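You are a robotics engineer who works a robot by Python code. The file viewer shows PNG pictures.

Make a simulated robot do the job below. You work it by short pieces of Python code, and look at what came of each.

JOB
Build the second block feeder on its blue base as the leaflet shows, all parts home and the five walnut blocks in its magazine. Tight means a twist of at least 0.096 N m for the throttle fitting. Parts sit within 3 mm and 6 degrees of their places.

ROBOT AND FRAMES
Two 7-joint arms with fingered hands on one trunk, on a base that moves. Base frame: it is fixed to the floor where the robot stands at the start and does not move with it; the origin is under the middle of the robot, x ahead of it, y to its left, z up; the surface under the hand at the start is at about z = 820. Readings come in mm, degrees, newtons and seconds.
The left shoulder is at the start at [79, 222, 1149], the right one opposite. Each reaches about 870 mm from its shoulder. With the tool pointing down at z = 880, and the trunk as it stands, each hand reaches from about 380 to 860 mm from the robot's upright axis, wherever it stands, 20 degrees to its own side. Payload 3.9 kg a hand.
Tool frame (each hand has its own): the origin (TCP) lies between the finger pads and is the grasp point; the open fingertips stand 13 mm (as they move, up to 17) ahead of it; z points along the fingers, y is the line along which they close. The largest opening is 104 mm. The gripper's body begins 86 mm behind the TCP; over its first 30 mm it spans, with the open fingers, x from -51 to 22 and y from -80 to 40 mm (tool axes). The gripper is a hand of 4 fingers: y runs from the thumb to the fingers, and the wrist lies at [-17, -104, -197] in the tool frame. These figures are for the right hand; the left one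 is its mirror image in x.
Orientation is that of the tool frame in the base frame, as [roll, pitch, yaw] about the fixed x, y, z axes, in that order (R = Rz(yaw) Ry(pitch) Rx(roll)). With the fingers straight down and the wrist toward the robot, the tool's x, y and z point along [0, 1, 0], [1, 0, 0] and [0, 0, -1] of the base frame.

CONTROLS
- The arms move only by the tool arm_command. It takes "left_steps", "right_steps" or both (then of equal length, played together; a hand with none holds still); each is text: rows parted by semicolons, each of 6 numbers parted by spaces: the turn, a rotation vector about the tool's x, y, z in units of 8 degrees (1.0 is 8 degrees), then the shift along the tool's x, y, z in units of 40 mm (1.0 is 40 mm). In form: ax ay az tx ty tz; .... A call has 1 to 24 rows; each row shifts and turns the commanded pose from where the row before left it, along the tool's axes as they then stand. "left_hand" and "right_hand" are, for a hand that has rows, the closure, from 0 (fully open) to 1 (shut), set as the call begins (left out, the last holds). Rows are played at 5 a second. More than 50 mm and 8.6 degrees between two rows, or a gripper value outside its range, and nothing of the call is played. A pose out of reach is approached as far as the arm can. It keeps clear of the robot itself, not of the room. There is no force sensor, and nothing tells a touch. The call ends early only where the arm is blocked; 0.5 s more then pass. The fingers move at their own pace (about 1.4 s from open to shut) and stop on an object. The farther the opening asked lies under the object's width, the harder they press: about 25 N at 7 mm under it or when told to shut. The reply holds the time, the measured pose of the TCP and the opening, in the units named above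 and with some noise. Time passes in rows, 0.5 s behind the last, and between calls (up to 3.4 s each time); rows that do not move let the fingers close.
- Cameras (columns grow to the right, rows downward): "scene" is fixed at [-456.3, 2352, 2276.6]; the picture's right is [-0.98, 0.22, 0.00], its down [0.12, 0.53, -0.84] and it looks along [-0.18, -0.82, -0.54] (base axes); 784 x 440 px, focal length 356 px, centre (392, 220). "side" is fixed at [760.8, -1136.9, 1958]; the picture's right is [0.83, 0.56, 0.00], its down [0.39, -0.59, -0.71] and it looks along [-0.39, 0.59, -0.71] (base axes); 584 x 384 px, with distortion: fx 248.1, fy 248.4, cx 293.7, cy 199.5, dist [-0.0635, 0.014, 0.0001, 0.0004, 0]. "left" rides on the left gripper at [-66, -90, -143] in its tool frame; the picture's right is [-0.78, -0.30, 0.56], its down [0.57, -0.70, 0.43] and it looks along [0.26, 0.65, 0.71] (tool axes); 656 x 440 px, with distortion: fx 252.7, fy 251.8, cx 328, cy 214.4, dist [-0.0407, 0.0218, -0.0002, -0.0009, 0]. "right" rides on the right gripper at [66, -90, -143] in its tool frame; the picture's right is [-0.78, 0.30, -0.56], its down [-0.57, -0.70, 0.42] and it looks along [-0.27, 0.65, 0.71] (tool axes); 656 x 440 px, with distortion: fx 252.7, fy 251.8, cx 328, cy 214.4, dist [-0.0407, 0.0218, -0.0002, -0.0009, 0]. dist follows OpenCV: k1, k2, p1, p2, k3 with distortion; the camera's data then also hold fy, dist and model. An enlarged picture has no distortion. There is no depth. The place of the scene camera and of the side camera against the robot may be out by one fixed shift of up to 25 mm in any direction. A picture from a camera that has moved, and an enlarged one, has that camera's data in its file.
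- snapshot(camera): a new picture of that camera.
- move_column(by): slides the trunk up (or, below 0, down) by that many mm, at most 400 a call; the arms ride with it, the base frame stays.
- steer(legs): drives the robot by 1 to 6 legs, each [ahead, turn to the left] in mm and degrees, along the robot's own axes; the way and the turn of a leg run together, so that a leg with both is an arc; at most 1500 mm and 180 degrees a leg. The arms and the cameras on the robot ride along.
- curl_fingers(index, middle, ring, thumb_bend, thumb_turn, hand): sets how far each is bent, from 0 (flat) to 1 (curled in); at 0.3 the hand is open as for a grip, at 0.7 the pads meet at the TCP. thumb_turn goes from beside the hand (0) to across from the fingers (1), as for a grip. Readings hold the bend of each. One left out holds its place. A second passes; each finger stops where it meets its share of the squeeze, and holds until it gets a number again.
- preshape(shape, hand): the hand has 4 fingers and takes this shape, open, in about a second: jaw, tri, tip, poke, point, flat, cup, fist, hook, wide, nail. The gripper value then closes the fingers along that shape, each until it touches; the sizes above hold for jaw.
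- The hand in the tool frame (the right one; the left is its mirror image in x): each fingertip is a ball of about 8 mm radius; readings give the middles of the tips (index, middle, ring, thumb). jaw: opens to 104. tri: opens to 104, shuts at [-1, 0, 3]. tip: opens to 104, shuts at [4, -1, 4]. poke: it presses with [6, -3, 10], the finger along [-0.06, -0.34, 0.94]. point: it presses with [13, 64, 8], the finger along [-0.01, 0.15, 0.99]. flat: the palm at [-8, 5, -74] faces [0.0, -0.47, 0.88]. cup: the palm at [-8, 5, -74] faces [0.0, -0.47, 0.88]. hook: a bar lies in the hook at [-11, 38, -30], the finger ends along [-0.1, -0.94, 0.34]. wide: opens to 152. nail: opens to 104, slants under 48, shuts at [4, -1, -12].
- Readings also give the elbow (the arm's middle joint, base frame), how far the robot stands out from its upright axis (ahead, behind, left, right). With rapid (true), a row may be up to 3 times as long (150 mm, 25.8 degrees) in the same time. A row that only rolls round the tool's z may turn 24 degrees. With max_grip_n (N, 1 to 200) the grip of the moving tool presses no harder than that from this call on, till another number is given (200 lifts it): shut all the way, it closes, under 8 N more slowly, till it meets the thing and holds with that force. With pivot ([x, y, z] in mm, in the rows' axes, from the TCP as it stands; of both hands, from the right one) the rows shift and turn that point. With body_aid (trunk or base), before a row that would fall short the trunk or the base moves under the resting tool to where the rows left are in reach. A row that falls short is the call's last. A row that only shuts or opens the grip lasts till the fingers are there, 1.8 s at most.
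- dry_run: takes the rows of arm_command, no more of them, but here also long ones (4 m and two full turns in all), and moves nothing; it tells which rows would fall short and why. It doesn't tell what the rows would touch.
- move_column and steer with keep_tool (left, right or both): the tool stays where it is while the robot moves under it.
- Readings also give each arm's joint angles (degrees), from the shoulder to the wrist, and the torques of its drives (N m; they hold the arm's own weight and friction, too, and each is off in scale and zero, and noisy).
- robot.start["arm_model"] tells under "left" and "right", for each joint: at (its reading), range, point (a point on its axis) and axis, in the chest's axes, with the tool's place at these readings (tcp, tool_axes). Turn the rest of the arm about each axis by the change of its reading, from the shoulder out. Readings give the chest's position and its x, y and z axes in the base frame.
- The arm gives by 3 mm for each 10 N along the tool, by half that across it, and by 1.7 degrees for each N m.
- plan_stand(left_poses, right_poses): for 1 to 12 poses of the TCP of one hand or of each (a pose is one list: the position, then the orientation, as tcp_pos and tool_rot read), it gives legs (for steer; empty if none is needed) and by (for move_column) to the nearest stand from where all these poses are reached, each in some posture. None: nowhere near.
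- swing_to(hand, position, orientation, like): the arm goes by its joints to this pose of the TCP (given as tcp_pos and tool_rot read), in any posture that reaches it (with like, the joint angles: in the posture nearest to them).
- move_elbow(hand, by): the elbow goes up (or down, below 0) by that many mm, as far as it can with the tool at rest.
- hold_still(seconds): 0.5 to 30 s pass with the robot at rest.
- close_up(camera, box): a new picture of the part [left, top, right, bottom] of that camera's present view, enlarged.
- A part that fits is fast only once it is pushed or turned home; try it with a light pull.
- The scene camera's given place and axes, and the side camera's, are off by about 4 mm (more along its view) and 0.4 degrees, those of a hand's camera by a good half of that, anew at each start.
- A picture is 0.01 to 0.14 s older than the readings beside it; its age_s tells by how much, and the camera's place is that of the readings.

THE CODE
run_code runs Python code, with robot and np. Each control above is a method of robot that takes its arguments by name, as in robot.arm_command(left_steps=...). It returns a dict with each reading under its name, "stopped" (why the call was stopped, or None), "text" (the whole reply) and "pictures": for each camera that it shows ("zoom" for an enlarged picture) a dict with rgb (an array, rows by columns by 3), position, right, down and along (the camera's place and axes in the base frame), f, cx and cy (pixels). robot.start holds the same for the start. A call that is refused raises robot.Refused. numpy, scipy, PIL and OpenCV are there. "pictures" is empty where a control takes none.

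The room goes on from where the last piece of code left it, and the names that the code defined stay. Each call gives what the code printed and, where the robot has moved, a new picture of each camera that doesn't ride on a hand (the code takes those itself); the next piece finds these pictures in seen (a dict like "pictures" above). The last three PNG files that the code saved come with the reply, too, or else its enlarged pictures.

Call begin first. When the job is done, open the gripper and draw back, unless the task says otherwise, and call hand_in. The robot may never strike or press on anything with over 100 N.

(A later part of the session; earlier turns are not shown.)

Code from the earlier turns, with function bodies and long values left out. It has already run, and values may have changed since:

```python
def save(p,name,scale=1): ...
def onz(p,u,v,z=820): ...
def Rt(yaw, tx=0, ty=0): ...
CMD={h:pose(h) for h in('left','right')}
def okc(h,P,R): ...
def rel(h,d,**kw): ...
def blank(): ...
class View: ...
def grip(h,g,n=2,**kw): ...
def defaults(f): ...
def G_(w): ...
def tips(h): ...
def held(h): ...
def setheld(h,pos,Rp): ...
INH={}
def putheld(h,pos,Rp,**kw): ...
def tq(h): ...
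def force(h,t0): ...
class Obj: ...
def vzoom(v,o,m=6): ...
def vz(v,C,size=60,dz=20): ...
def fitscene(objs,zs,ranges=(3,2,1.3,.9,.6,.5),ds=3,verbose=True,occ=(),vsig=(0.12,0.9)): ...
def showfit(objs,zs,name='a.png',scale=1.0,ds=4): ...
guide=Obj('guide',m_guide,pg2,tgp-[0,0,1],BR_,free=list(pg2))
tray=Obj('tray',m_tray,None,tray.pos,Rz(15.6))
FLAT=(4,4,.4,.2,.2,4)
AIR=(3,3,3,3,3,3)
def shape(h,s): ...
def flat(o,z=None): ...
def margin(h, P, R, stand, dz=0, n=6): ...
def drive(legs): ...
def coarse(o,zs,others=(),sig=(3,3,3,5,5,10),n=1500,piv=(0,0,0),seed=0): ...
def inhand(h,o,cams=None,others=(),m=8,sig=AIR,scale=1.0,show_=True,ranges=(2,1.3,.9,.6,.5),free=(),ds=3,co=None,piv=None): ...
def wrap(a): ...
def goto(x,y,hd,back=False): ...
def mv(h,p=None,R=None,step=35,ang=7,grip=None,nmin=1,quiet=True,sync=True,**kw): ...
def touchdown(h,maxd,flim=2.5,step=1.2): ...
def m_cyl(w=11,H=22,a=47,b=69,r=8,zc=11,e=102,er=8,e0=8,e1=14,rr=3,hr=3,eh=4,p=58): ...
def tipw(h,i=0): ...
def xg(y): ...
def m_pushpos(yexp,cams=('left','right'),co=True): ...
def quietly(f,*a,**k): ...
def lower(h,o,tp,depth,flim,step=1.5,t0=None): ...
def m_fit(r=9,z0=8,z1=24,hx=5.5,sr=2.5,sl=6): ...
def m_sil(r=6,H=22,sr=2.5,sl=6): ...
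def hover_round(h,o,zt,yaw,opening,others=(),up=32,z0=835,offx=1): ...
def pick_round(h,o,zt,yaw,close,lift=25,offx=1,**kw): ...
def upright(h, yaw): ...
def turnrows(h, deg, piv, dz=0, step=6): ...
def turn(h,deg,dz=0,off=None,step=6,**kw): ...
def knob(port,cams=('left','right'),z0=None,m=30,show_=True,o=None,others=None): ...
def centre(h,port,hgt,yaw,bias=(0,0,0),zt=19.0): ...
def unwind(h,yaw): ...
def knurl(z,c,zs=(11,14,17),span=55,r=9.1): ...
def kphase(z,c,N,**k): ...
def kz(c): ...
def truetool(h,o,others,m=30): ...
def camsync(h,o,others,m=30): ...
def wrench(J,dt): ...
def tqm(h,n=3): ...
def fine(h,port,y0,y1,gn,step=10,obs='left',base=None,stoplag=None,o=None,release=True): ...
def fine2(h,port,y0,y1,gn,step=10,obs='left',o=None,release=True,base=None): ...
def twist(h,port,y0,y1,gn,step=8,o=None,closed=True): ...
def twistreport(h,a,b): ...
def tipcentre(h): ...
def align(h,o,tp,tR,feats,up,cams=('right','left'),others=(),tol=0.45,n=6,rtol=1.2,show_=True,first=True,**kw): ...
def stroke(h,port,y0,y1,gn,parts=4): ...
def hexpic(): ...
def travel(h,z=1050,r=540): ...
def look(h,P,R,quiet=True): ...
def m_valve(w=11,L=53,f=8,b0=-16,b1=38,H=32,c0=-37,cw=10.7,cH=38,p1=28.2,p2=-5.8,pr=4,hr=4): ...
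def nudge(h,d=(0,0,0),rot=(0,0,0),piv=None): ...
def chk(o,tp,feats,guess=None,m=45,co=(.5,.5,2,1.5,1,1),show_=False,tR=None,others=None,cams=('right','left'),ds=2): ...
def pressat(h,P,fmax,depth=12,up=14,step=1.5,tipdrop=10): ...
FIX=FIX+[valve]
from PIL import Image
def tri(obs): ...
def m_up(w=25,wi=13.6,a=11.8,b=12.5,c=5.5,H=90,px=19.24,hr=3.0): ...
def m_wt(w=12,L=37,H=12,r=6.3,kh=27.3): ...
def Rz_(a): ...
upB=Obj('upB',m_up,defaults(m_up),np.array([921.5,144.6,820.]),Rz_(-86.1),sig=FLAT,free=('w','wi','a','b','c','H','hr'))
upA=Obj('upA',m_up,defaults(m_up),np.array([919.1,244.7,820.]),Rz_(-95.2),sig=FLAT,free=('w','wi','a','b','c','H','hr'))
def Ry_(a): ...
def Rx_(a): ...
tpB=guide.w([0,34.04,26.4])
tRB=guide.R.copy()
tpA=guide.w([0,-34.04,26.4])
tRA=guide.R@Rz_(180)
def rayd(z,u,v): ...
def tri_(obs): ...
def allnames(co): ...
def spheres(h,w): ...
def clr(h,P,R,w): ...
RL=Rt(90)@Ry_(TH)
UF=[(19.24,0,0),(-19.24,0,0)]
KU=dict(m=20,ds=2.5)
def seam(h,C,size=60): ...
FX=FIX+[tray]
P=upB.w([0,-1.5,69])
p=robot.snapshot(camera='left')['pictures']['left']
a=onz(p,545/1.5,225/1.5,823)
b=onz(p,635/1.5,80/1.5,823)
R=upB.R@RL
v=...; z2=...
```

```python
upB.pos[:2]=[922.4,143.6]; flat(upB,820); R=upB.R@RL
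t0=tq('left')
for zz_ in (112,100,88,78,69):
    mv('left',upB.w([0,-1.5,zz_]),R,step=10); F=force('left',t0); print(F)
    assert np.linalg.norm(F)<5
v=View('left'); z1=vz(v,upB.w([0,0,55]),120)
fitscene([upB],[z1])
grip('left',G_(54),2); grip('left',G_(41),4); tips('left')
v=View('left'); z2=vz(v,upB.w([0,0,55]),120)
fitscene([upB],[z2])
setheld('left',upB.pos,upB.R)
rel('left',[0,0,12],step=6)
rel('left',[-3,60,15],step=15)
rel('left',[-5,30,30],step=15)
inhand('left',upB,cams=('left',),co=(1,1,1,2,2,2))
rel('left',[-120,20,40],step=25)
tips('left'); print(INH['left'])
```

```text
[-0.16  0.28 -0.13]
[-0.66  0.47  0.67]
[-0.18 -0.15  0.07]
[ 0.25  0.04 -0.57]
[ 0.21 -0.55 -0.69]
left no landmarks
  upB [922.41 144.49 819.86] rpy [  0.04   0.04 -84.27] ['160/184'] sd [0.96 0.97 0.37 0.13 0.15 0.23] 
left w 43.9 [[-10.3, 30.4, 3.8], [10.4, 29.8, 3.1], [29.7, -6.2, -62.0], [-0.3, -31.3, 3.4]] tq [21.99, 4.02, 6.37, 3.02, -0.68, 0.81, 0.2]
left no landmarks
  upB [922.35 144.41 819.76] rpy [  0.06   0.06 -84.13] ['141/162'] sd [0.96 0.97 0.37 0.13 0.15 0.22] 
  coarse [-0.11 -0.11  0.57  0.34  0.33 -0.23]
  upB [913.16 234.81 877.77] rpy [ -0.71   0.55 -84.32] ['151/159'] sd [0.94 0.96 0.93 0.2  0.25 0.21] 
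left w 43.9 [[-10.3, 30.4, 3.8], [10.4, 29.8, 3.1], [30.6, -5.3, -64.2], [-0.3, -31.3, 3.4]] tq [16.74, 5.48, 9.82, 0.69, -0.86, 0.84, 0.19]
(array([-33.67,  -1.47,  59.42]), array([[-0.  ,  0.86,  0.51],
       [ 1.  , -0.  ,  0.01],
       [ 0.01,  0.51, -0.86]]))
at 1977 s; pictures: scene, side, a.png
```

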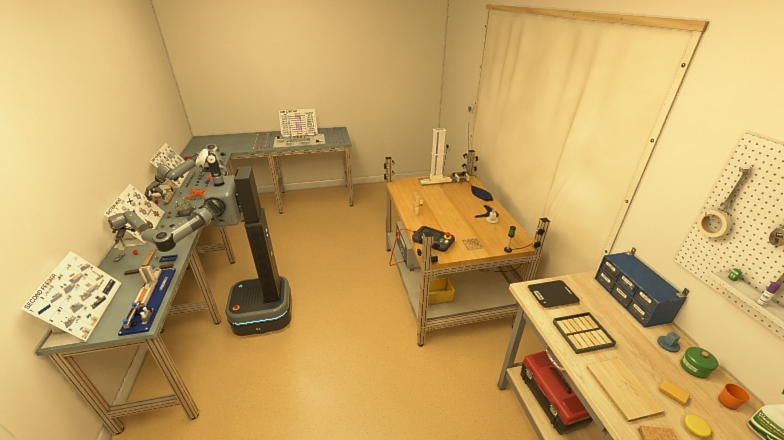

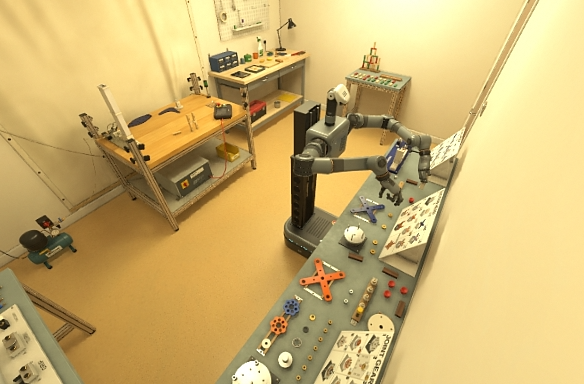

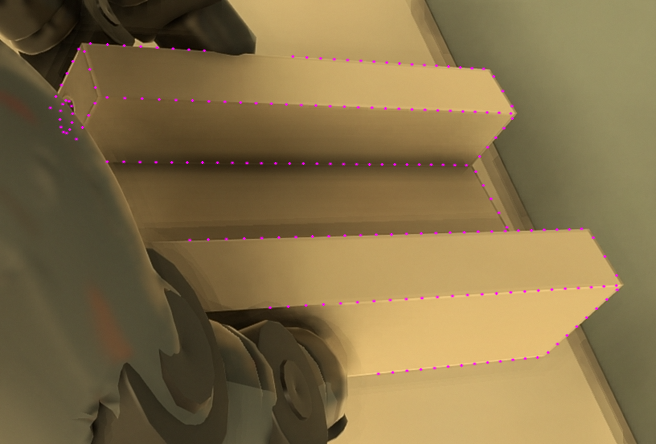

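```python
rel('left',[-100,0,60],step=25)
travel('left',z=1110); travel('right',z=1080)
drive([[-110,0]])
goto(17,600,0)
Pt=tpB+[0,0,0]
Rtool=tRB@INH['left'][1].T; Ptool=Pt-Rtool@INH['left'][0]
print(Ptool,okc('left',Ptool+[0,0,110],Rtool),okc('left',Ptool,Rtool),clr('left',Ptool,Rtool,50))
S=spheres('left',68); W=Ptool+S[:,:3]@Rtool.T
q=(W-upA.pos)@upA.R; d=np.linalg.norm(np.maximum(np.abs(q-[0,0,45])-[25,12,45],0),axis=1)-S[:,3]; print('to upA',d.min(),d.argmin())
for P,R in (([660,340,935],Rt(160)),([680,380,935],Rt(150)),([700,420,935],Rt(140))):
    print(P,okc('right',P,R),clr('right',P,R,60))
blank()
```

```text
stand [ 26.7 112.1  -0.3] chest [20.2, 111.8, 1141.9] -0.4
stand [ 21.9 114.9  89.6] chest [22.8, 113.0, 1143.1] 89.55
stand [ 28.9 607.7  89.4] chest [28.2, 603.4, 1143.2] 89.43
stand [ 28.2 599.1   0.5] chest [27.7, 603.6, 1142.6] 0.5
[570.46 603.41 930.46] True True {'wall': (326, 7), 'S': (484, 24), 'L': (164, 5), 'bench': (92, 3)}
to upA 24.40911357528612 9
[660, 340, 935] True {'wall': (239, 13), 'S': (231, 16), 'L': (138, 6), 'bench': (100, 3)}
[680, 380, 935] True {'wall': (215, 13), 'S': (256, 16), 'L': (99, 6), 'bench': (100, 3)}
[700, 420, 935] True {'wall': (193, 13), 'S': (287, 16), 'L': (64, 6), 'bench': (100, 3)}
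at 1997 s; pictures: scene, side, x.png
```

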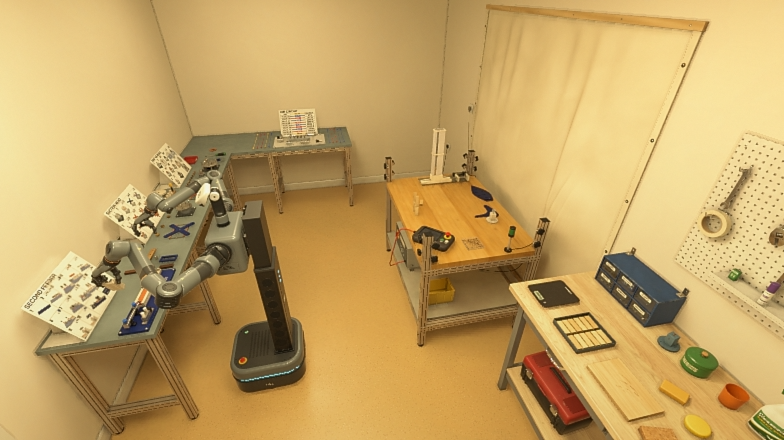

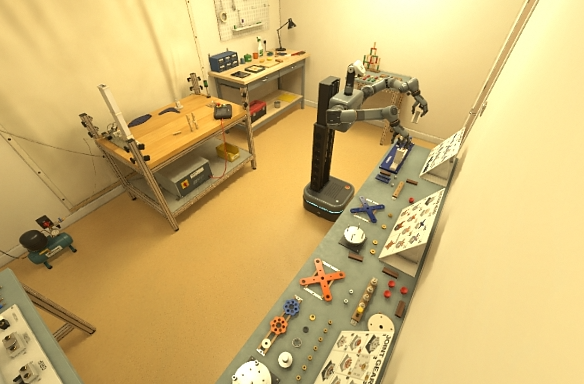

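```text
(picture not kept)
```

```python
mv('right',[510,330,1060],Rt(135)); mv('right',[510,330,950],Rt(135))
putheld('left',tpB+[0,20,130],tRB)
putheld('left',tpB+[0,0,80],tRB)
putheld('left',tpB+[0,0,28],tRB,step=20)
inhand('left',upB,cams=('left','right'),others=FX,m=20,co=(1.5,1.5,1.5,1.5,1.5,1.5),ds=2.5)
print(upB.pos-tpB)
```

```text
coarse [-0.83 -0.66  0.36  0.41 -0.56  0.86]
  upB [570.83 606.51 889.12] rpy [ 0.23 -0.22  0.19] ['173/213', '162/204'] sd [0.13 0.2  0.15 0.15 0.12 0.13] 
  clipA (fixed) []
  clipB (fixed) ['73/93']
  guide (fixed) ['184/212', '218/259']
  push (fixed) ['47/77', '24/53']
  cyl (fixed) ['45/50', '103/139']
  fitB (fixed) ['26/34']
  fitA (fixed) []
  valve (fixed) []
  sil1 (fixed) []
  sil2 (fixed) []
  upA (fixed) ['42/53', '101/145']
  tray (fixed) []
[ 1.01  1.94 26.97]
at 2005 s; pictures: scene, side, a.png
```

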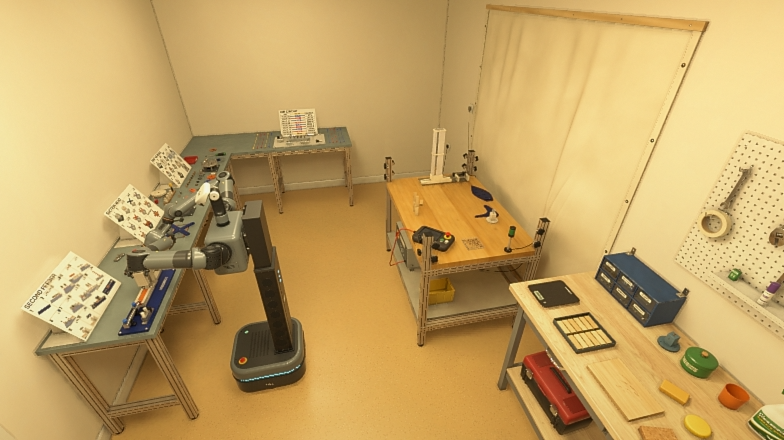

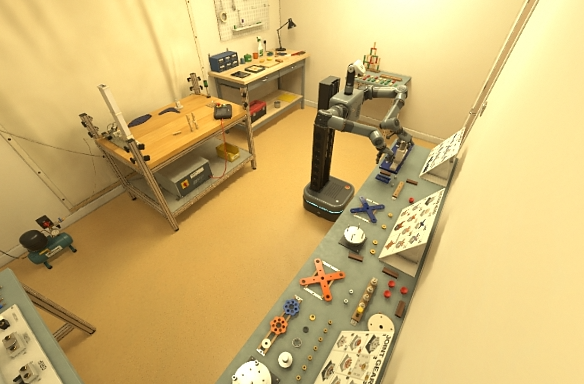

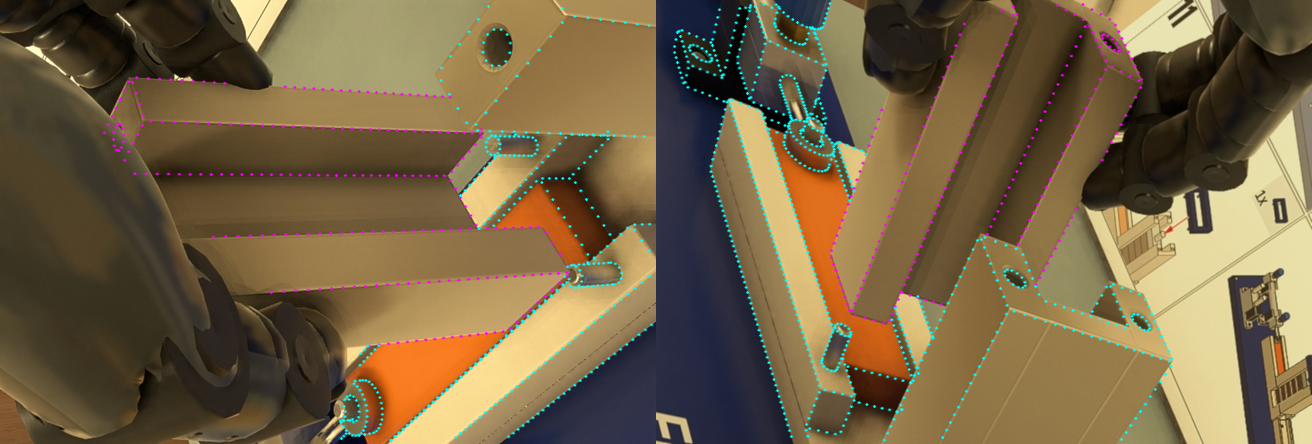

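```python
upA.pos=tpA+[-0.1,0.35,0.35]
CL=('left','right')
align('left',upB,tpB,tRB,UF,16.5,cams=CL,others=FX,tol=0.4,rtol=0.7,**KU)
t0=lower('left',upB,tpB,26,15,step=1.5)
upB.pos,upB.R=held('left')
chk(upB,tpB,UF,m=20,co=(.7,.7,2,1.0,1,.5),show_=True,tR=tRB,others=FX,ds=2.5,cams=CL)
```

```text
align 0 [[0.05, 0.2, 17.22], [0.05, 0.15, 17.16]] rot [ 0.2  -0.09  0.07] ['165/207', '158/198']
height,lag,Fz: [(15.7, 1.5, 0.0), (14.2, 0.1, 0.6), (12.7, 1.1, 0.1), (11.2, 0.2, -0.0), (9.7, 1.5, -0.2), (8.2, 1.0, -0.2), (6.7, -0.1, 0.6), (5.2, -0.0, 0.5), (3.7, 1.0, 0.5), (2.2, 0.8, 0.1), (0.7, 0.8, 0.6), (-0.8, 1.9, -2.2), (-2.3, 3.3, -4.8), (-3.8, 4.4, -7.1), (-5.3, 5.0, -8.8), (-6.8, 6.1, -11.0), (-8.3, 7.5, -12.6)] Fxy [-1.3 -3.1]
errs [[0.45, 0.52, -15.03], [0.46, 0.36, -15.31]] rpy [ 1.22 -0.49 -0.08]
at 2018 s; pictures: scene, side, a.png
```

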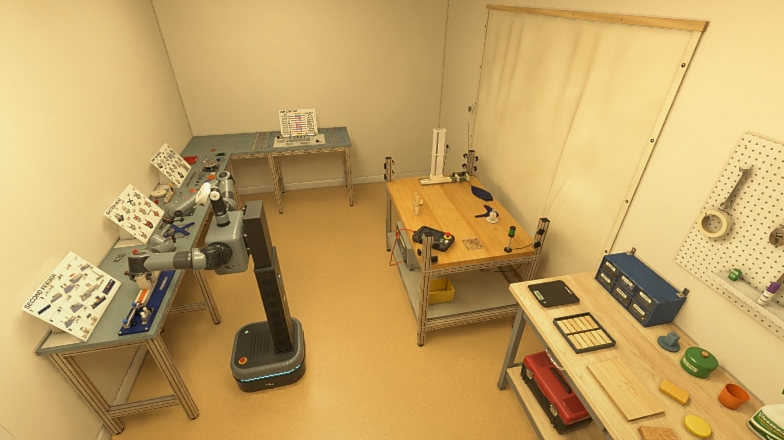

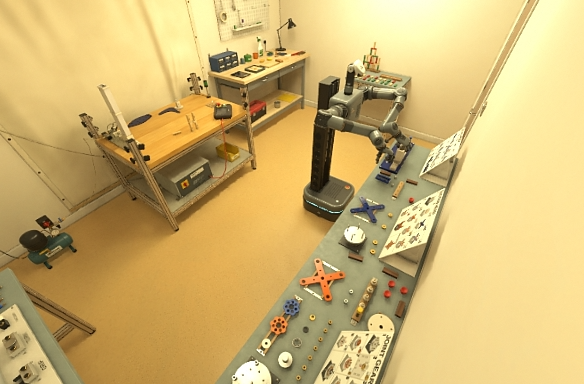

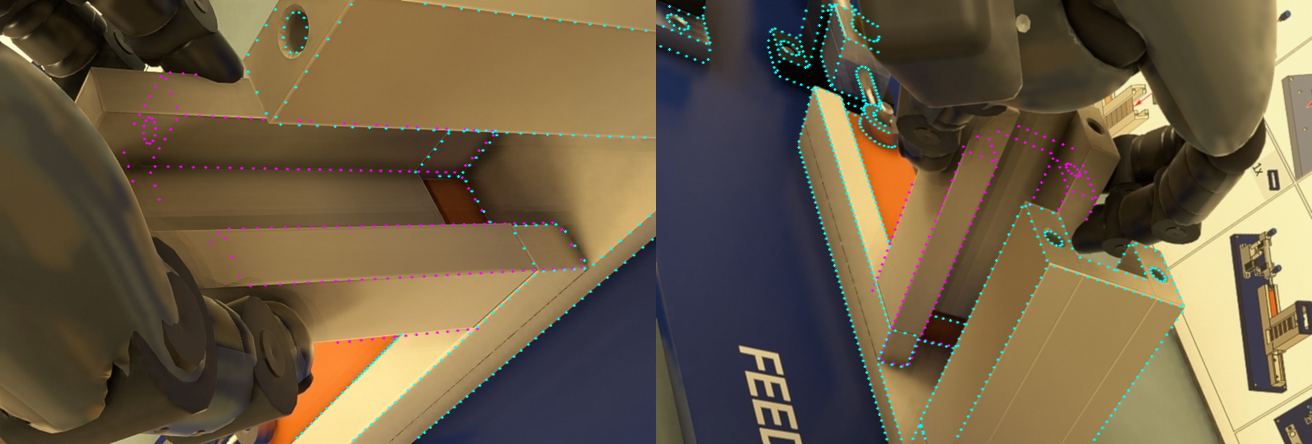

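```python
upB.pos=tpB.copy(); upB.R=tRB.copy()
chk(upB,tpB,UF,m=20,co=(.3,.3,.4,.3,.3,.3),show_=True,tR=tRB,others=FX,ds=2.5,cams=CL)
for i in range(4):
    rel('left',[0,0,-1.5],sync=False)
print(force('left',t0))
for i in range(14):
    rel('left',[0,0,1.5],sync=False); F=force('left',t0)
    if F[2]>-3:
        chk(upB,tpB,UF,m=20,co=(.3,.3,.6,.3,.3,.3),show_=False,tR=tRB,others=FX,ds=2.5,cams=CL); print(i,F)
        if F[2]>5 or (upB.pos-tpB)[2]>2: break
```

```text
errs [[0.05, -0.94, 0.53], [0.05, -0.72, 0.78]] rpy [-0.25  0.31 -0.63]
[-0.65 -1.3  -8.76]
errs [[-0.45, -0.93, 0.69], [-0.45, -1.05, 0.94]] rpy [-0.31  0.32 -0.13]
2 [-0.6  -0.46 -1.81]
errs [[-0.61, -0.79, 0.95], [-0.61, -1.18, 1.25]] rpy [-0.72  0.38  0.26]
3 [-1.02 -0.05  0.94]
errs [[0.43, 1.13, 1.68], [0.43, 0.84, 1.25]] rpy [ 1.53 -0.7   0.13]
4 [-0.56  0.01  0.63]
errs [[0.64, 0.8, 1.49], [0.64, 0.48, 0.85]] rpy [ 1.64 -1.03  0.16]
5 [-1.15  0.26  0.96]
errs [[1.0, 0.66, 0.69], [1.0, 0.76, 0.32]] rpy [ 1.1  -0.62 -0.47]
6 [-0.56 -0.09  0.66]
errs [[1.83, 2.5, -0.22], [1.84, 2.52, -1.02]] rpy [ 1.57 -1.26 -0.34]
7 [-1.05 -0.15  0.62]
errs [[1.63, 2.79, -0.84], [1.63, 2.56, -1.47]] rpy [ 2.04 -0.99  0.03]
8 [-1.89 -0.03  1.62]
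errs [[0.11, 0.51, -1.41], [0.11, 0.47, -1.39]] rpy [ 0.22 -0.03 -0.25]
9 [-1.35  0.23  1.34]
errs [[0.52, 0.91, -1.9], [0.52, 0.79, -1.88]] rpy [ 0.44 -0.04 -0.13]
10 [-1.21  0.21  0.83]
errs [[-0.39, 0.01, -0.52], [-0.39, 0.04, -0.23]] rpy [-0.29  0.36 -0.36]
11 [-0.31  0.05  0.26]
errs [[-0.15, 0.86, 0.23], [-0.15, 0.81, 0.26]] rpy [ 0.43 -0.02 -0.23]
12 [-0.73  0.48  0.8 ]
errs [[0.18, 0.66, -0.23], [0.18, 0.76, -0.33]] rpy [ 0.31 -0.22 -0.46]
13 [-0.07  0.12  0.22]
at 2030 s; pictures: scene, side, a.png
```

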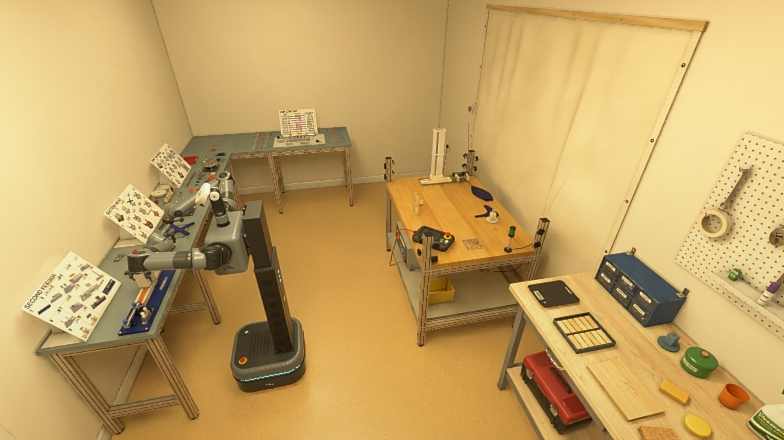

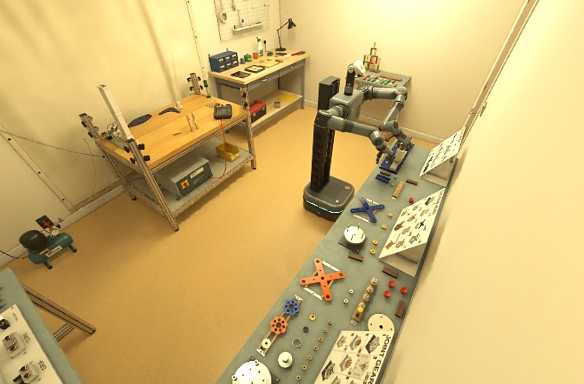

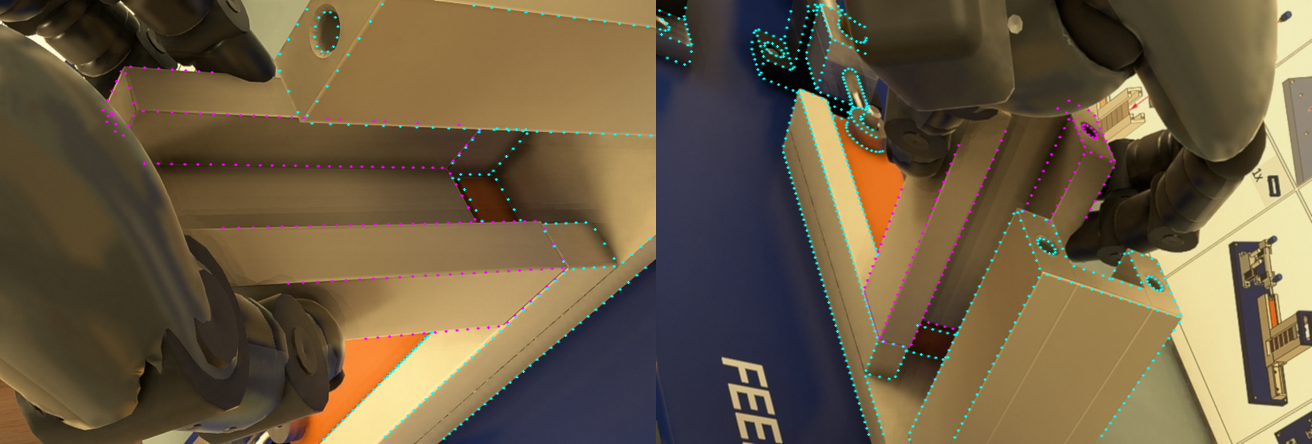

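```python
tips('left'); print(CMD['left'][0], held('left')[0]-tpB)
zs=[vz(View(h),tpB+[0,0,45],130) for h in CL]
upB.pos=tpB+[0,0,16]; upB.R=tRB.copy(); upB.sig=AIR
coarse(upB,zs,others=FX,sig=(1,1,3,1,1,1))
fitscene([upB]+FX,zs,verbose=False); print(upB.pos-tpB)
showfit([upB],zs,'a.png',scale=1.3)
```

```text
left w 43.8 [[-9.3, 29.0, 4.5], [10.8, 30.2, 3.8], [30.6, -5.3, -64.2], [0.6, -31.0, 3.4]] tq [16.68, 4.46, 7.91, -1.79, -1.46, -0.53, 0.24]
[569.78 602.37 937.21] [0.05 0.18 6.69]
left no landmarks
right loc ['L0', 'L1'] [ 0.03  0.04 -0.02 -0.62 -1.73  0.1 ] rms 0.09
  coarse [-0.79  0.67  0.9  -1.12  0.7   0.22]
[-0.98 -1.35 17.59]
at 2030 s; pictures: a.png
```

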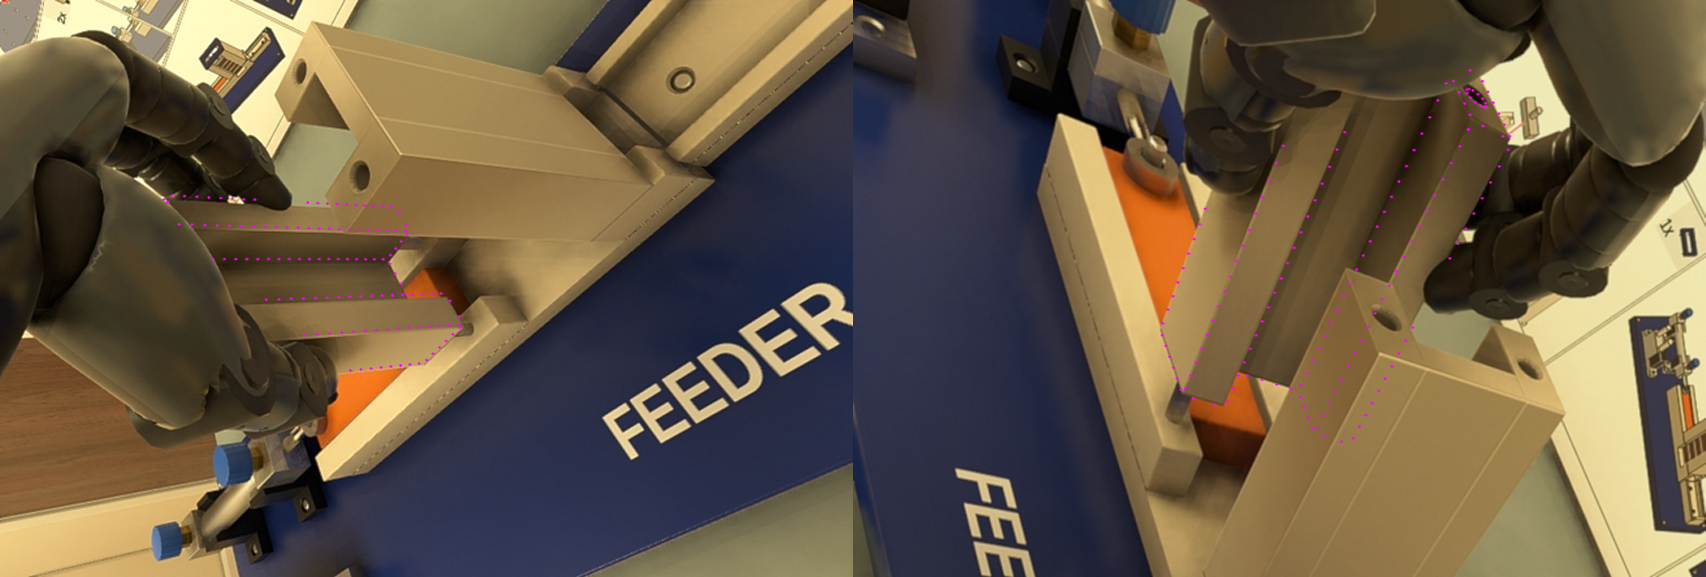

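```python
setheld('left',upB.pos,upB.R)
align('left',upB,tpB,tRB,UF,16.5,cams=CL,others=FX,tol=0.4,rtol=0.7,**KU)
t0=lower('left',upB,tpB,22,5,step=1.5)
zs=[vz(View(h),tpB+[0,-8,5],70) for h in CL]
Image.fromarray(np.hstack([z['rgb'] for z in zs])).save('a.png')
```

```text
align 0 [[0.02, 0.58, 16.36], [0.03, 0.76, 16.52]] rot [ 0.18  0.23 -0.28] ['137/159', '123/154']
 align 1 [[-0.32, 0.45, 16.24], [-0.32, 0.62, 16.3]] rot [ 0.34  0.09 -0.25] ['135/159', '122/153']
 align 2 [[0.73, 0.32, 15.61], [0.73, 0.12, 15.7]] rot [0.39 0.13 0.29] ['125/151', '123/151']
 align 3 [[-0.35, 0.44, 16.29], [-0.35, 0.28, 16.37]] rot [0.38 0.12 0.23] ['125/155', '131/154']
 align 4 [[-0.14, 0.52, 16.39], [-0.14, 0.35, 16.45]] rot [0.41 0.09 0.26] ['124/155', '128/151']
 align 5 [[0.86, 0.48, 16.67], [0.86, 0.23, 16.22]] rot [ 1.54 -0.67  0.38] ['120/151', '127/156']
height,lag,Fz: [(14.9, 3.1, 0.0), (13.4, 1.0, -0.0), (11.9, 3.3, 0.0), (10.4, 1.0, 0.3), (8.9, 2.6, -0.0), (7.4, 2.0, 0.2), (5.9, 3.4, 0.1), (4.4, 1.9, 0.2), (2.9, 1.2, -0.1), (1.4, 1.4, 0.0), (-0.1, 2.2, -0.2), (-1.6, 3.4, -2.8), (-3.1, 4.7, -5.0), (-4.6, 6.7, -6.4)] Fxy [ 0.2 -1.4]
left no landmarks
right loc ['L0', 'L1'] [ 0.02 -0.04  0.03  0.39 -0.27  0.48] rms 0.05
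at 2046 s; pictures: scene, side, a.png
```

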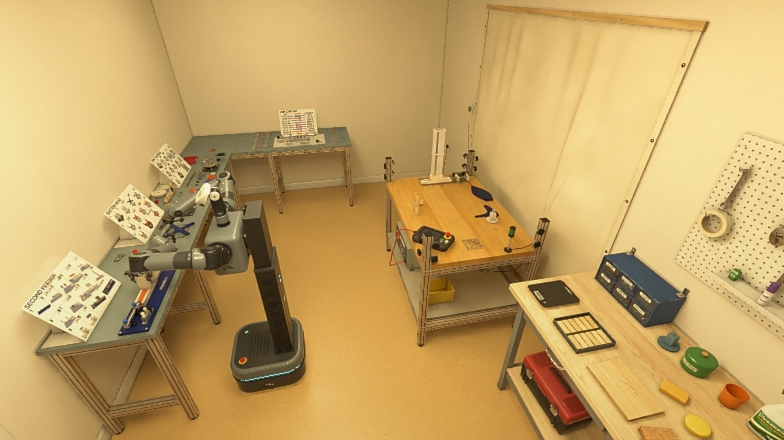

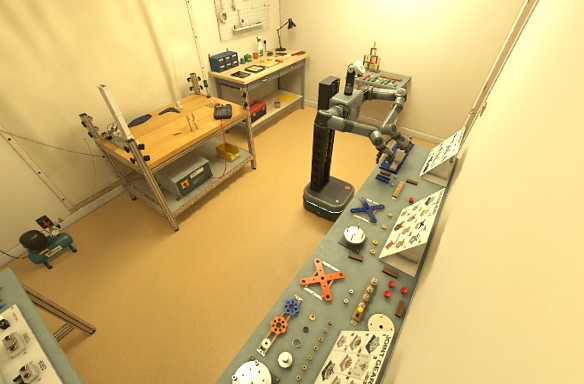

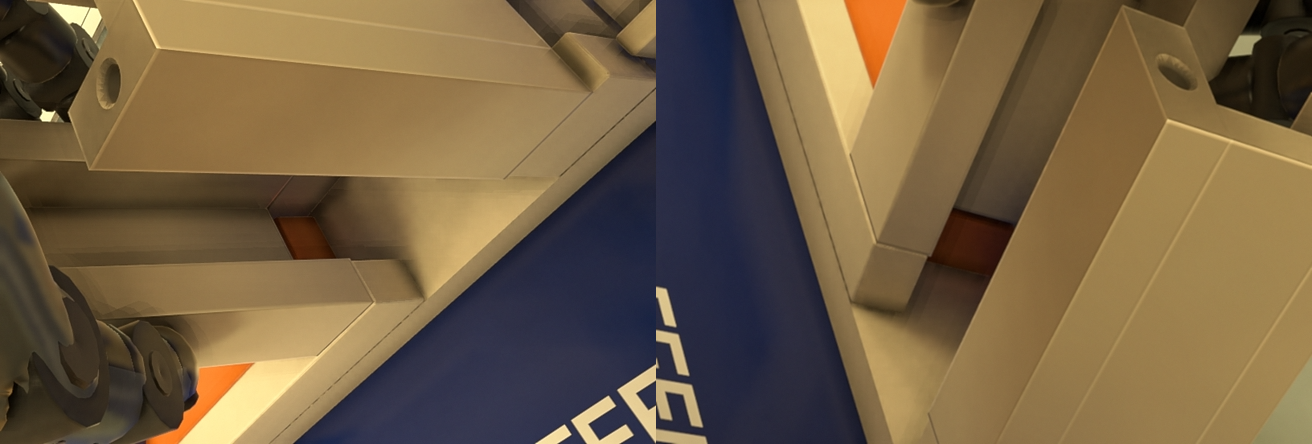

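```python
rel('left',[0,0,3.5],sync=False)
grip('left',G_(68),3)
rel('left',[0,0,35],step=12); rel('left',[0,0,50],step=20)
mv('left',tpB+[0,0,90+50],Rt(90))
shape('left','poke')
for sx in (1,-1):
    pressat('left',tpB+tRB@np.array([sx*19.24,5.5,90]),18,depth=12)
rel('left',[0,0,20])
shape('left','tri')
upB.pos=tpB.copy(); upB.R=tRB.copy()
zs=[vz(View(h),guide.w([0,0,70]),150) for h in CL]
upA.fixed=False
for o in (upA,upB): o.sig=(.7,.7,.7,.7,.7,.7)
FX0=[o for o in FX if o is not upA]
fitscene([upA,upB]+FX0,zs,verbose=False); showfit([upA,upB]+FX0,zs,'a.png',scale=1.3)
from scipy.spatial.transform import Rotation as Rot_
for o,tp,tR in ((upA,tpA,tRA),(upB,tpB,tRB)): print(o.name,o.pos-tp,np.degrees(Rot_.from_matrix(o.R@tR.T).as_rotvec()))
```

```text
press [(4.0, 1.2, 0.0), (2.5, 1.5, -0.5), (1.0, -0.5, 0.4), (-0.5, 0.6, -0.2), (-2.0, 0.8, 0.8), (-3.5, 2.0, -0.3), (-5.0, 4.2, -4.6), (-6.5, 6.9, -9.8), (-8.0, 8.8, -12.8), (-9.5, 10.2, -16.7), (-11.0, 14.4, -22.3)] tip [-6.7, 4.5, 5.8]
press [(4.0, -0.7, 0.0), (2.5, 0.3, -0.1), (1.0, 0.6, -0.5), (-0.5, 0.1, -1.4), (-2.0, 1.4, -5.4), (-3.5, 2.7, -6.2), (-5.0, 3.3, -7.5), (-6.5, 5.4, -9.6), (-8.0, 7.0, -12.1), (-9.5, 8.9, -15.4), (-11.0, 9.2, -16.7)] tip [-7.9, -3.5, 1.1]
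left loc ['L0', 'L1'] [ 0.03  0.05  0.04 -0.59  0.39  0.05] rms 0.02
right loc ['L0', 'L1'] [-0.09 -0.02 -0.07  0.51 -1.02 -0.39] rms 0.01
upA [-0.52  0.49  0.63] [-0.02  0.13  0.2 ]
upB [ 0.02 -0.51  0.72] [-0.1   0.05 -0.27]
at 2082 s; pictures: scene, side, a.png
```

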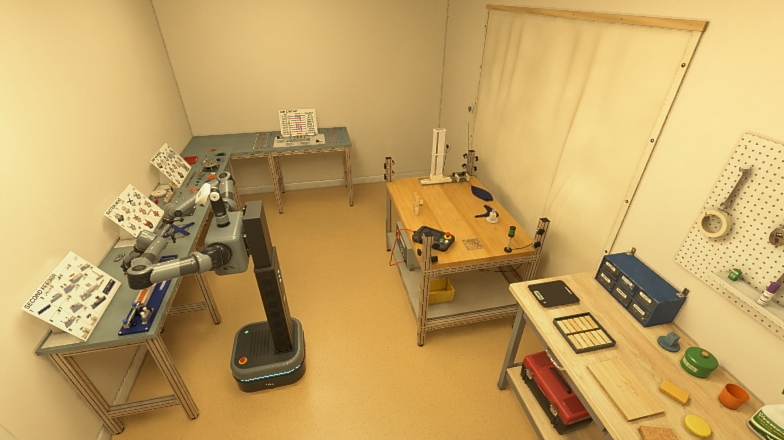

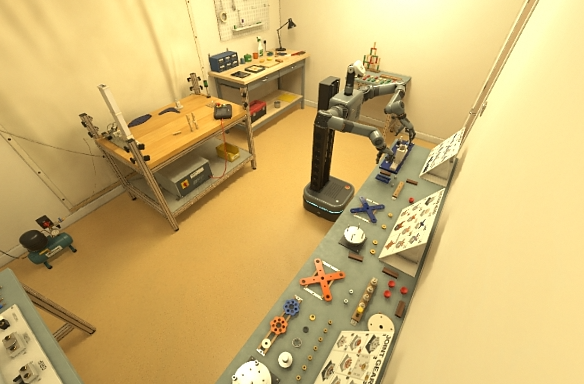

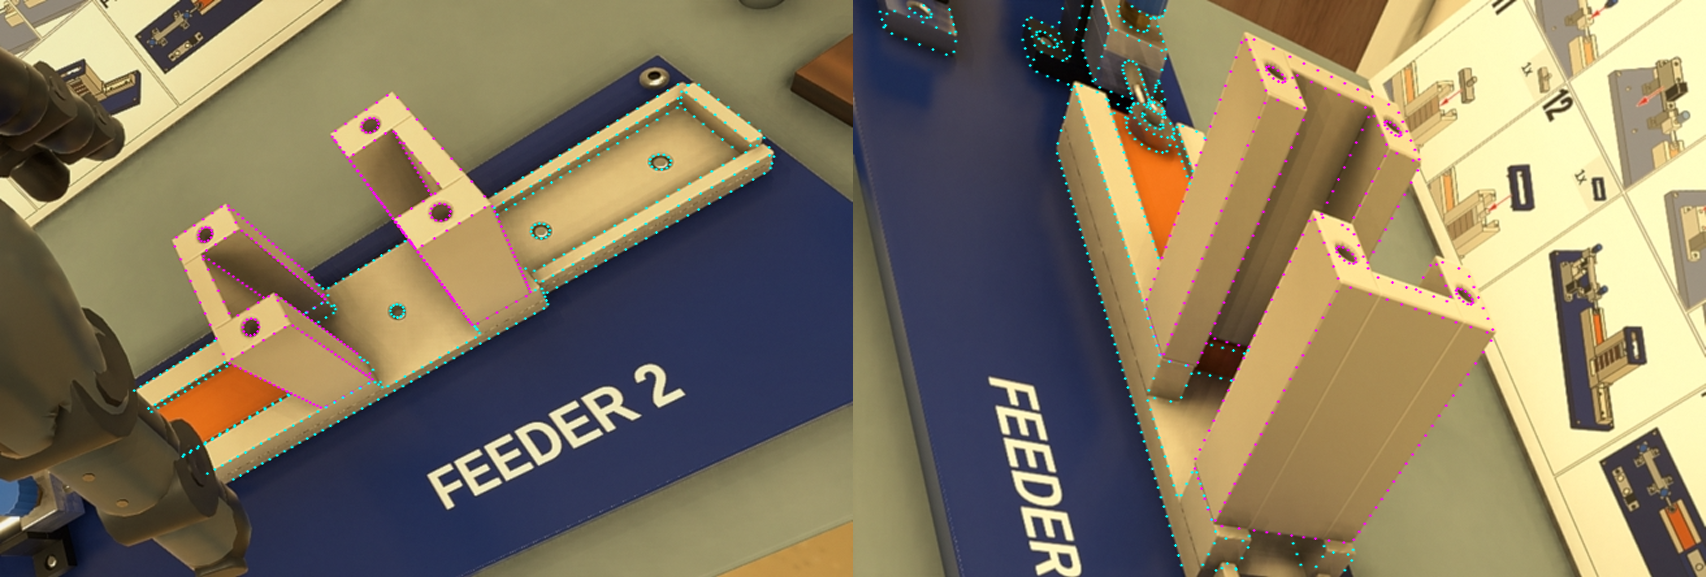

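```python
upA.fixed=True; upB.fixed=True; FIX.append(upB); FX=FIX+[tray]
rel('left',[0,60,30])
def curl(h,**kw):
    r=robot.curl_fingers(hand=h,**kw); curl.r=r
    return r
r=curl('left',index=0.3,middle=0.3,ring=0.3,thumb_bend=0.3,thumb_turn=1)
print([k for k in r.keys()])
for c in (0.3,0.5,0.55,0.6,0.65):
    r=curl('left',index=c,middle=c,ring=0.25,thumb_bend=c,thumb_turn=1)
    print(c,{k:r[k] for k in r if k.startswith('left') and ('finger' in k or 'open' in k or 'bend' in k or 'width' in k)})
r=curl('left',index=0.6,middle=0.6,ring=0.25,thumb_bend=0.6,thumb_turn=1)
save(vz(View('right'),CMD['left'][0]+[0,0,45],170),'a.png',1.5)
```

```text
['stopped', 'text', 'time_s', 'left_tcp_pos', 'left_tool_rot', 'left_grip_width', 'left_shape', 'left_bend', 'left_fingertips', 'left_joint angles', 'left_joint torques', 'left_elbow', 'right_tcp_pos', 'right_tool_rot', 'right_grip_width', 'right_shape', 'right_bend', 'right_fingertips', 'right_joint angles', 'right_joint torques', 'right_elbow', 'trunk travel left (down, up)', 'robot x, y, heading', 'stands out', 'chest position', 'chest axes', 'pictures']
0.3 {'left_grip_width': 100.5, 'left_bend': [0.33, 0.3, 0.6, 0.3, 0.98], 'left_fingertips': [[-11.4, 54.3, 3.7], [11.4, 60.6, 4.2], [32.5, 27.3, -12.4], [-0.4, -60.1, 1.1]]}
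0.5 {'left_grip_width': 60.2, 'left_bend': [0.44, 0.5, 0.4, 0.5, 1.0], 'left_fingertips': [[-10.5, 40.1, 5.0], [10.6, 33.8, 4.0], [34.4, 47.4, -3.0], [0.4, -35.0, 2.3]]}
0.55 {'left_grip_width': 41.3, 'left_bend': [0.55, 0.55, 0.27, 0.54, 1.0], 'left_fingertips': [[-9.4, 26.5, 4.1], [11.3, 27.3, 4.1], [35.7, 63.9, -0.4], [0.5, -28.6, 1.9]]}
0.6 {'left_grip_width': 28.6, 'left_bend': [0.6, 0.6, 0.25, 0.54, 1.0], 'left_fingertips': [[-8.7, 20.9, 4.3], [10.8, 21.4, 3.8], [33.7, 66.7, -2.2], [-1.0, -22.4, 2.8]]}
0.65 {'left_grip_width': 15.8, 'left_bend': [0.65, 0.65, 0.25, 0.64, 1.0], 'left_fingertips': [[-8.0, 14.4, 3.6], [11.7, 13.7, 3.7], [33.7, 66.7, -2.2], [-0.7, -15.9, 3.6]]}
right loc ['L0', 'L1'] [-0.08 -0.02 -0.07  0.5  -0.78 -0.38] rms 0.01
at 2091 s; pictures: scene, side, a.png
```

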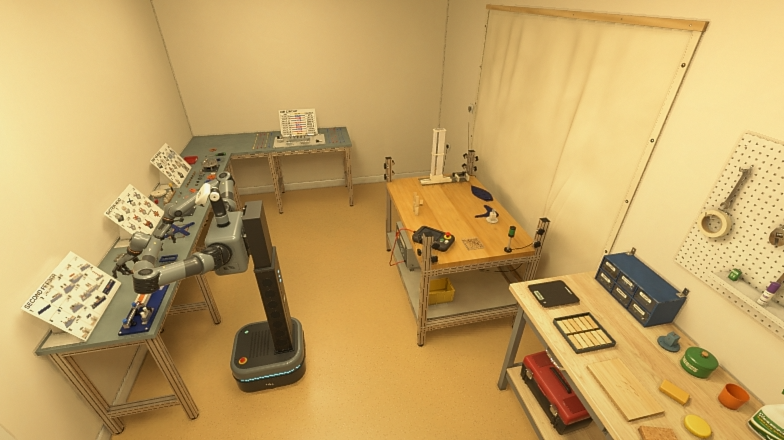

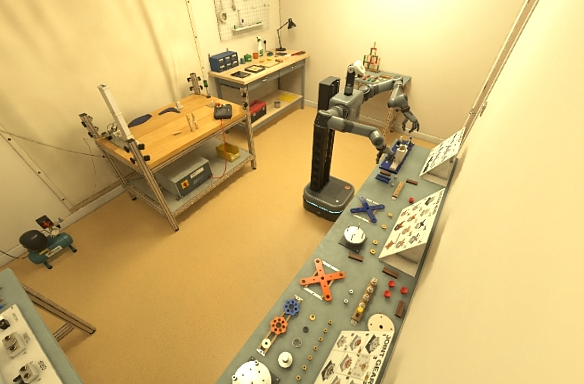

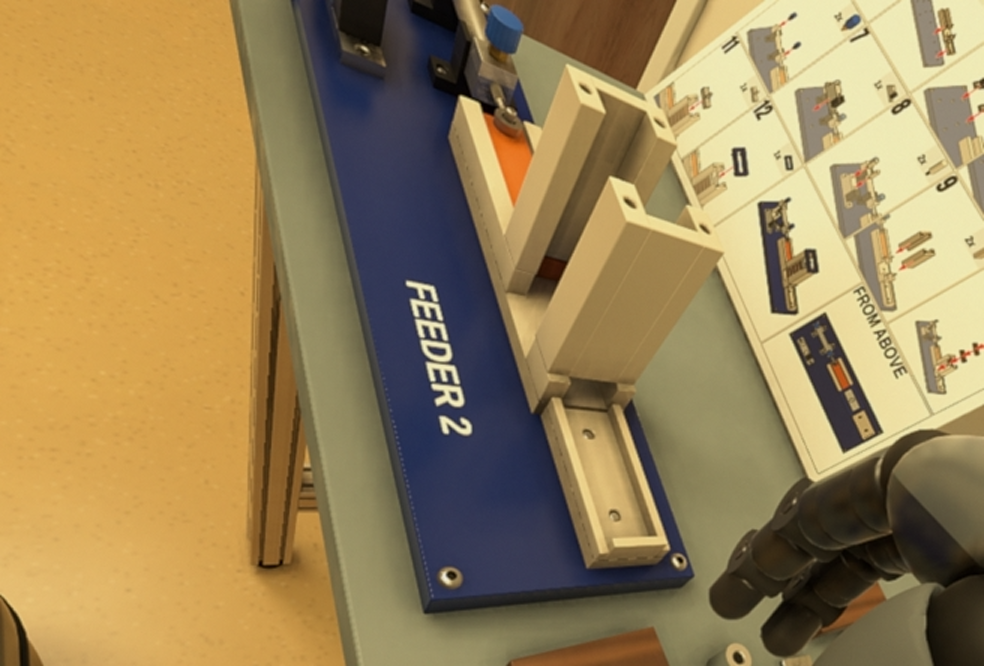

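```python
travel('left',z=1060)
print(tips('left'))
BV=[]
for P,R in (([640,300,950],Rt(135)),([600,440,1010],Rt(70))):
    print(okc('right',P,R),clr('right',P,R,68))
    mv('right',[CMD['right'][0][0],CMD['right'][0][1],max(P[2],CMD['right'][0][2])])
    v=look('right',P,R)
    BV.append([vz(v,np.array([730,395,827.]),100),vz(v,np.array([545,345,827.]),150)])
im=np.vstack([np.hstack([z['rgb'] for z in b]) for b in BV]); Image.fromarray(im).save('a.png')
```

```text
left w 28.3 [[-8.4, 20.9, 3.9], [11.1, 20.4, 4.3], [33.7, 66.7, -2.2], [-0.3, -21.8, 2.9]] tq [11.8, 2.18, 7.63, -2.8, -1.47, 0.31, 0.27]
None
True {'wall': (253, 13), 'S': (237, 12), 'L': (179, 5), 'bench': (115, 3)}
True {'wall': (286, 7), 'S': (363, 8), 'L': (177, 5), 'bench': (175, 3)}
at 2099 s; pictures: scene, side, a.png
```

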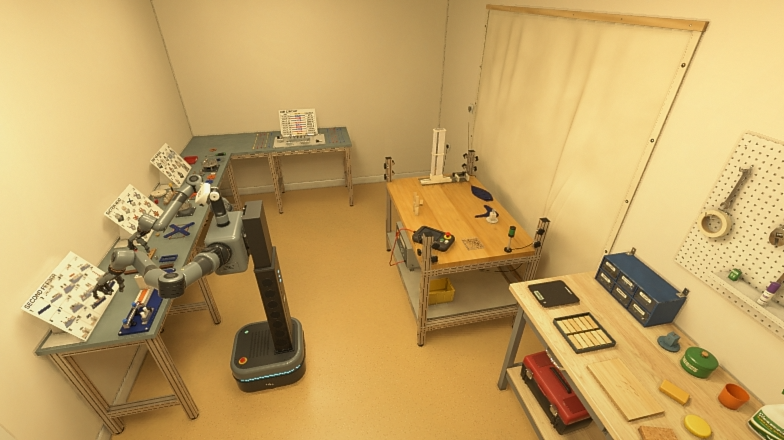

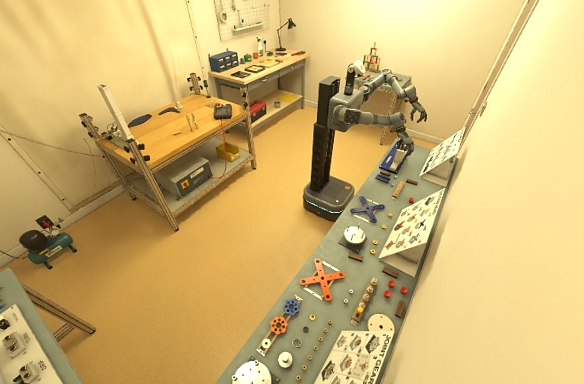

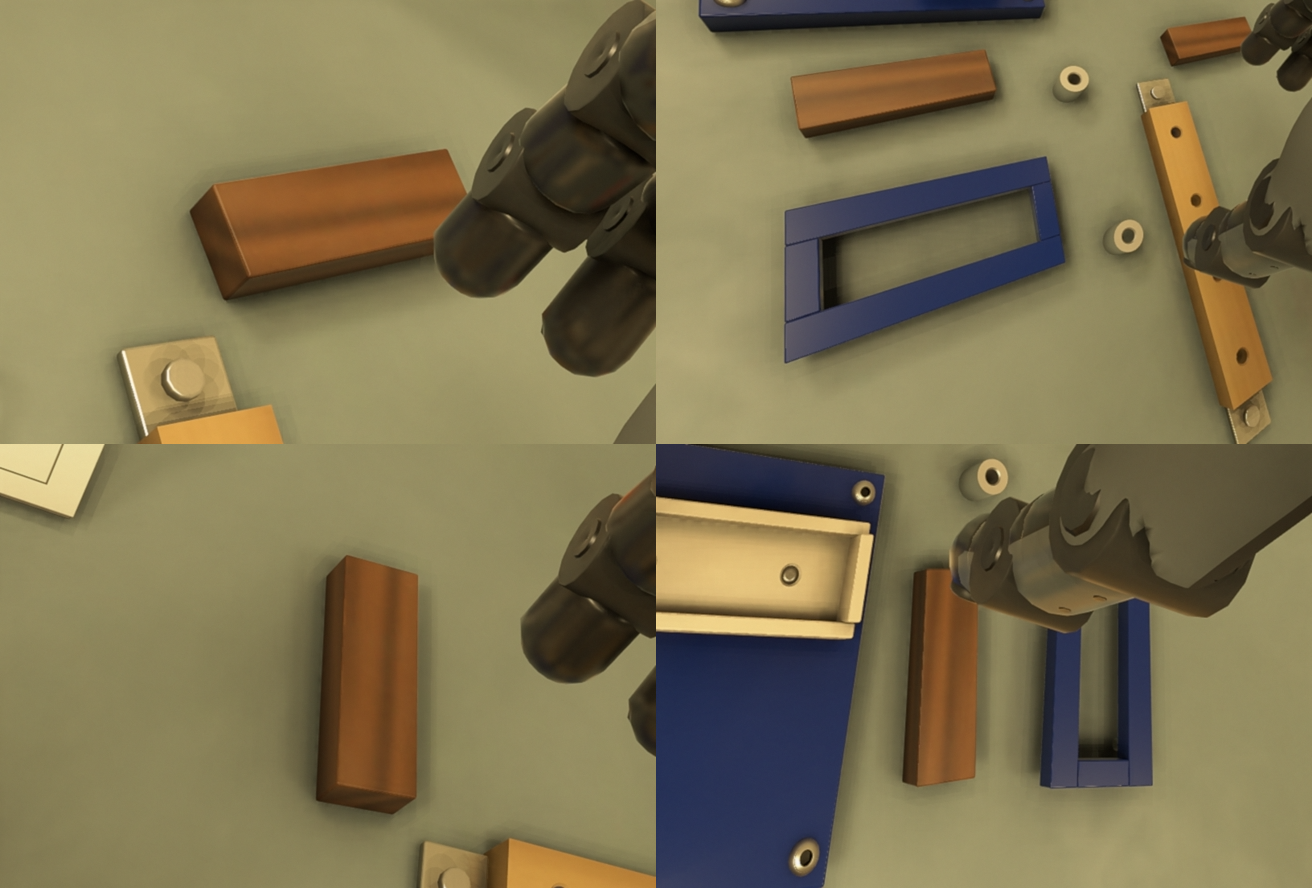

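```python
def m_blk(w=12,L=37,H=14): return [('b',-w,w,-L,L,0,H)]
def boxinit(z,pts,zt):
    Q=np.array([onz(z,u,v,zt) for u,v in pts]); c=Q.mean(0); u_,s_,vt=np.linalg.svd(Q[:,:2]-c[:2]); d=vt[0]
    return c,np.degrees(np.arctan2(d[1],d[0])),Q
c,a,Q=boxinit(BV[1][0],[(345,556-444),(417,574-444),(416,797-444),(337,785-444)],834); print(c,a)
b1=Obj('b1',m_blk,defaults(m_blk),np.array([c[0],c[1],820.]),Rz_(a-90),sig=FLAT,free=('w','L','H'))
c,a,Q=boxinit(BV[0][1],[(791-656,77),(986-656,51),(997-656,90),(803-656,130)],834); print(c,a)
b2=Obj('b2',m_blk,defaults(m_blk),np.array([c[0],c[1],820.]),Rz_(a-90),sig=FLAT,free=('w','L','H'))
z1=[BV[0][0],BV[1][0]]; z2=[BV[0][1],BV[1][1]]
coarse(b1,z1,sig=(2,2,.1,.1,.1,2)); fitscene([b1],z1)
coarse(b2,z2,sig=(2,2,.1,.1,.1,2)); fitscene([b2],z2)
showfit([b1,b2],z1+z2,'a.png')
print('frame corners',tri_([(BV[0][1],785-656,210),(BV[1][1],1050-656,786-444)]),tri_([(BV[0][1],785-656,362),(BV[1][1],1152-656,785-444)]))
print('base corner',onz(BV[1][1],884-656,475-444,836),onz(BV[1][1],826-656,880-444,836))
```

```text
[729.   389.41 834.  ] -175.7383843675411
[539.36 381.11 834.  ] 3.691004391338374
  coarse [-0.38  0.22  0.03 -0.01 -0.02  0.04]
  b1 [728.09 391.05 820.17] rpy [-0.01  0.15 94.25] ['85/86', '104/105'] sd [0.59 0.48 0.39 0.17 0.16 0.12] {'w': 12.3, 'L': 37.3, 'H': 14.5}
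  coarse [-0.43 -1.18  0.02 -0.01 -0.    1.02]
  b2 [538.6  381.5  820.17] rpy [ -0.07  -0.15 -86.02] ['86/96', '75/79'] sd [0.27 0.35 0.38 0.17 0.17 0.12] {'w': 12.4, 'L': 37.5, 'H': 14.5}
frame corners (array([498.56, 332.84, 840.42]), [0.57, 0.57]) (array([496.66, 279.92, 840.99]), [0.31, 0.31])
base corner [611.39 419.92 836.  ] [477.39 419.83 836.  ]
at 2099 s; pictures: a.png
```

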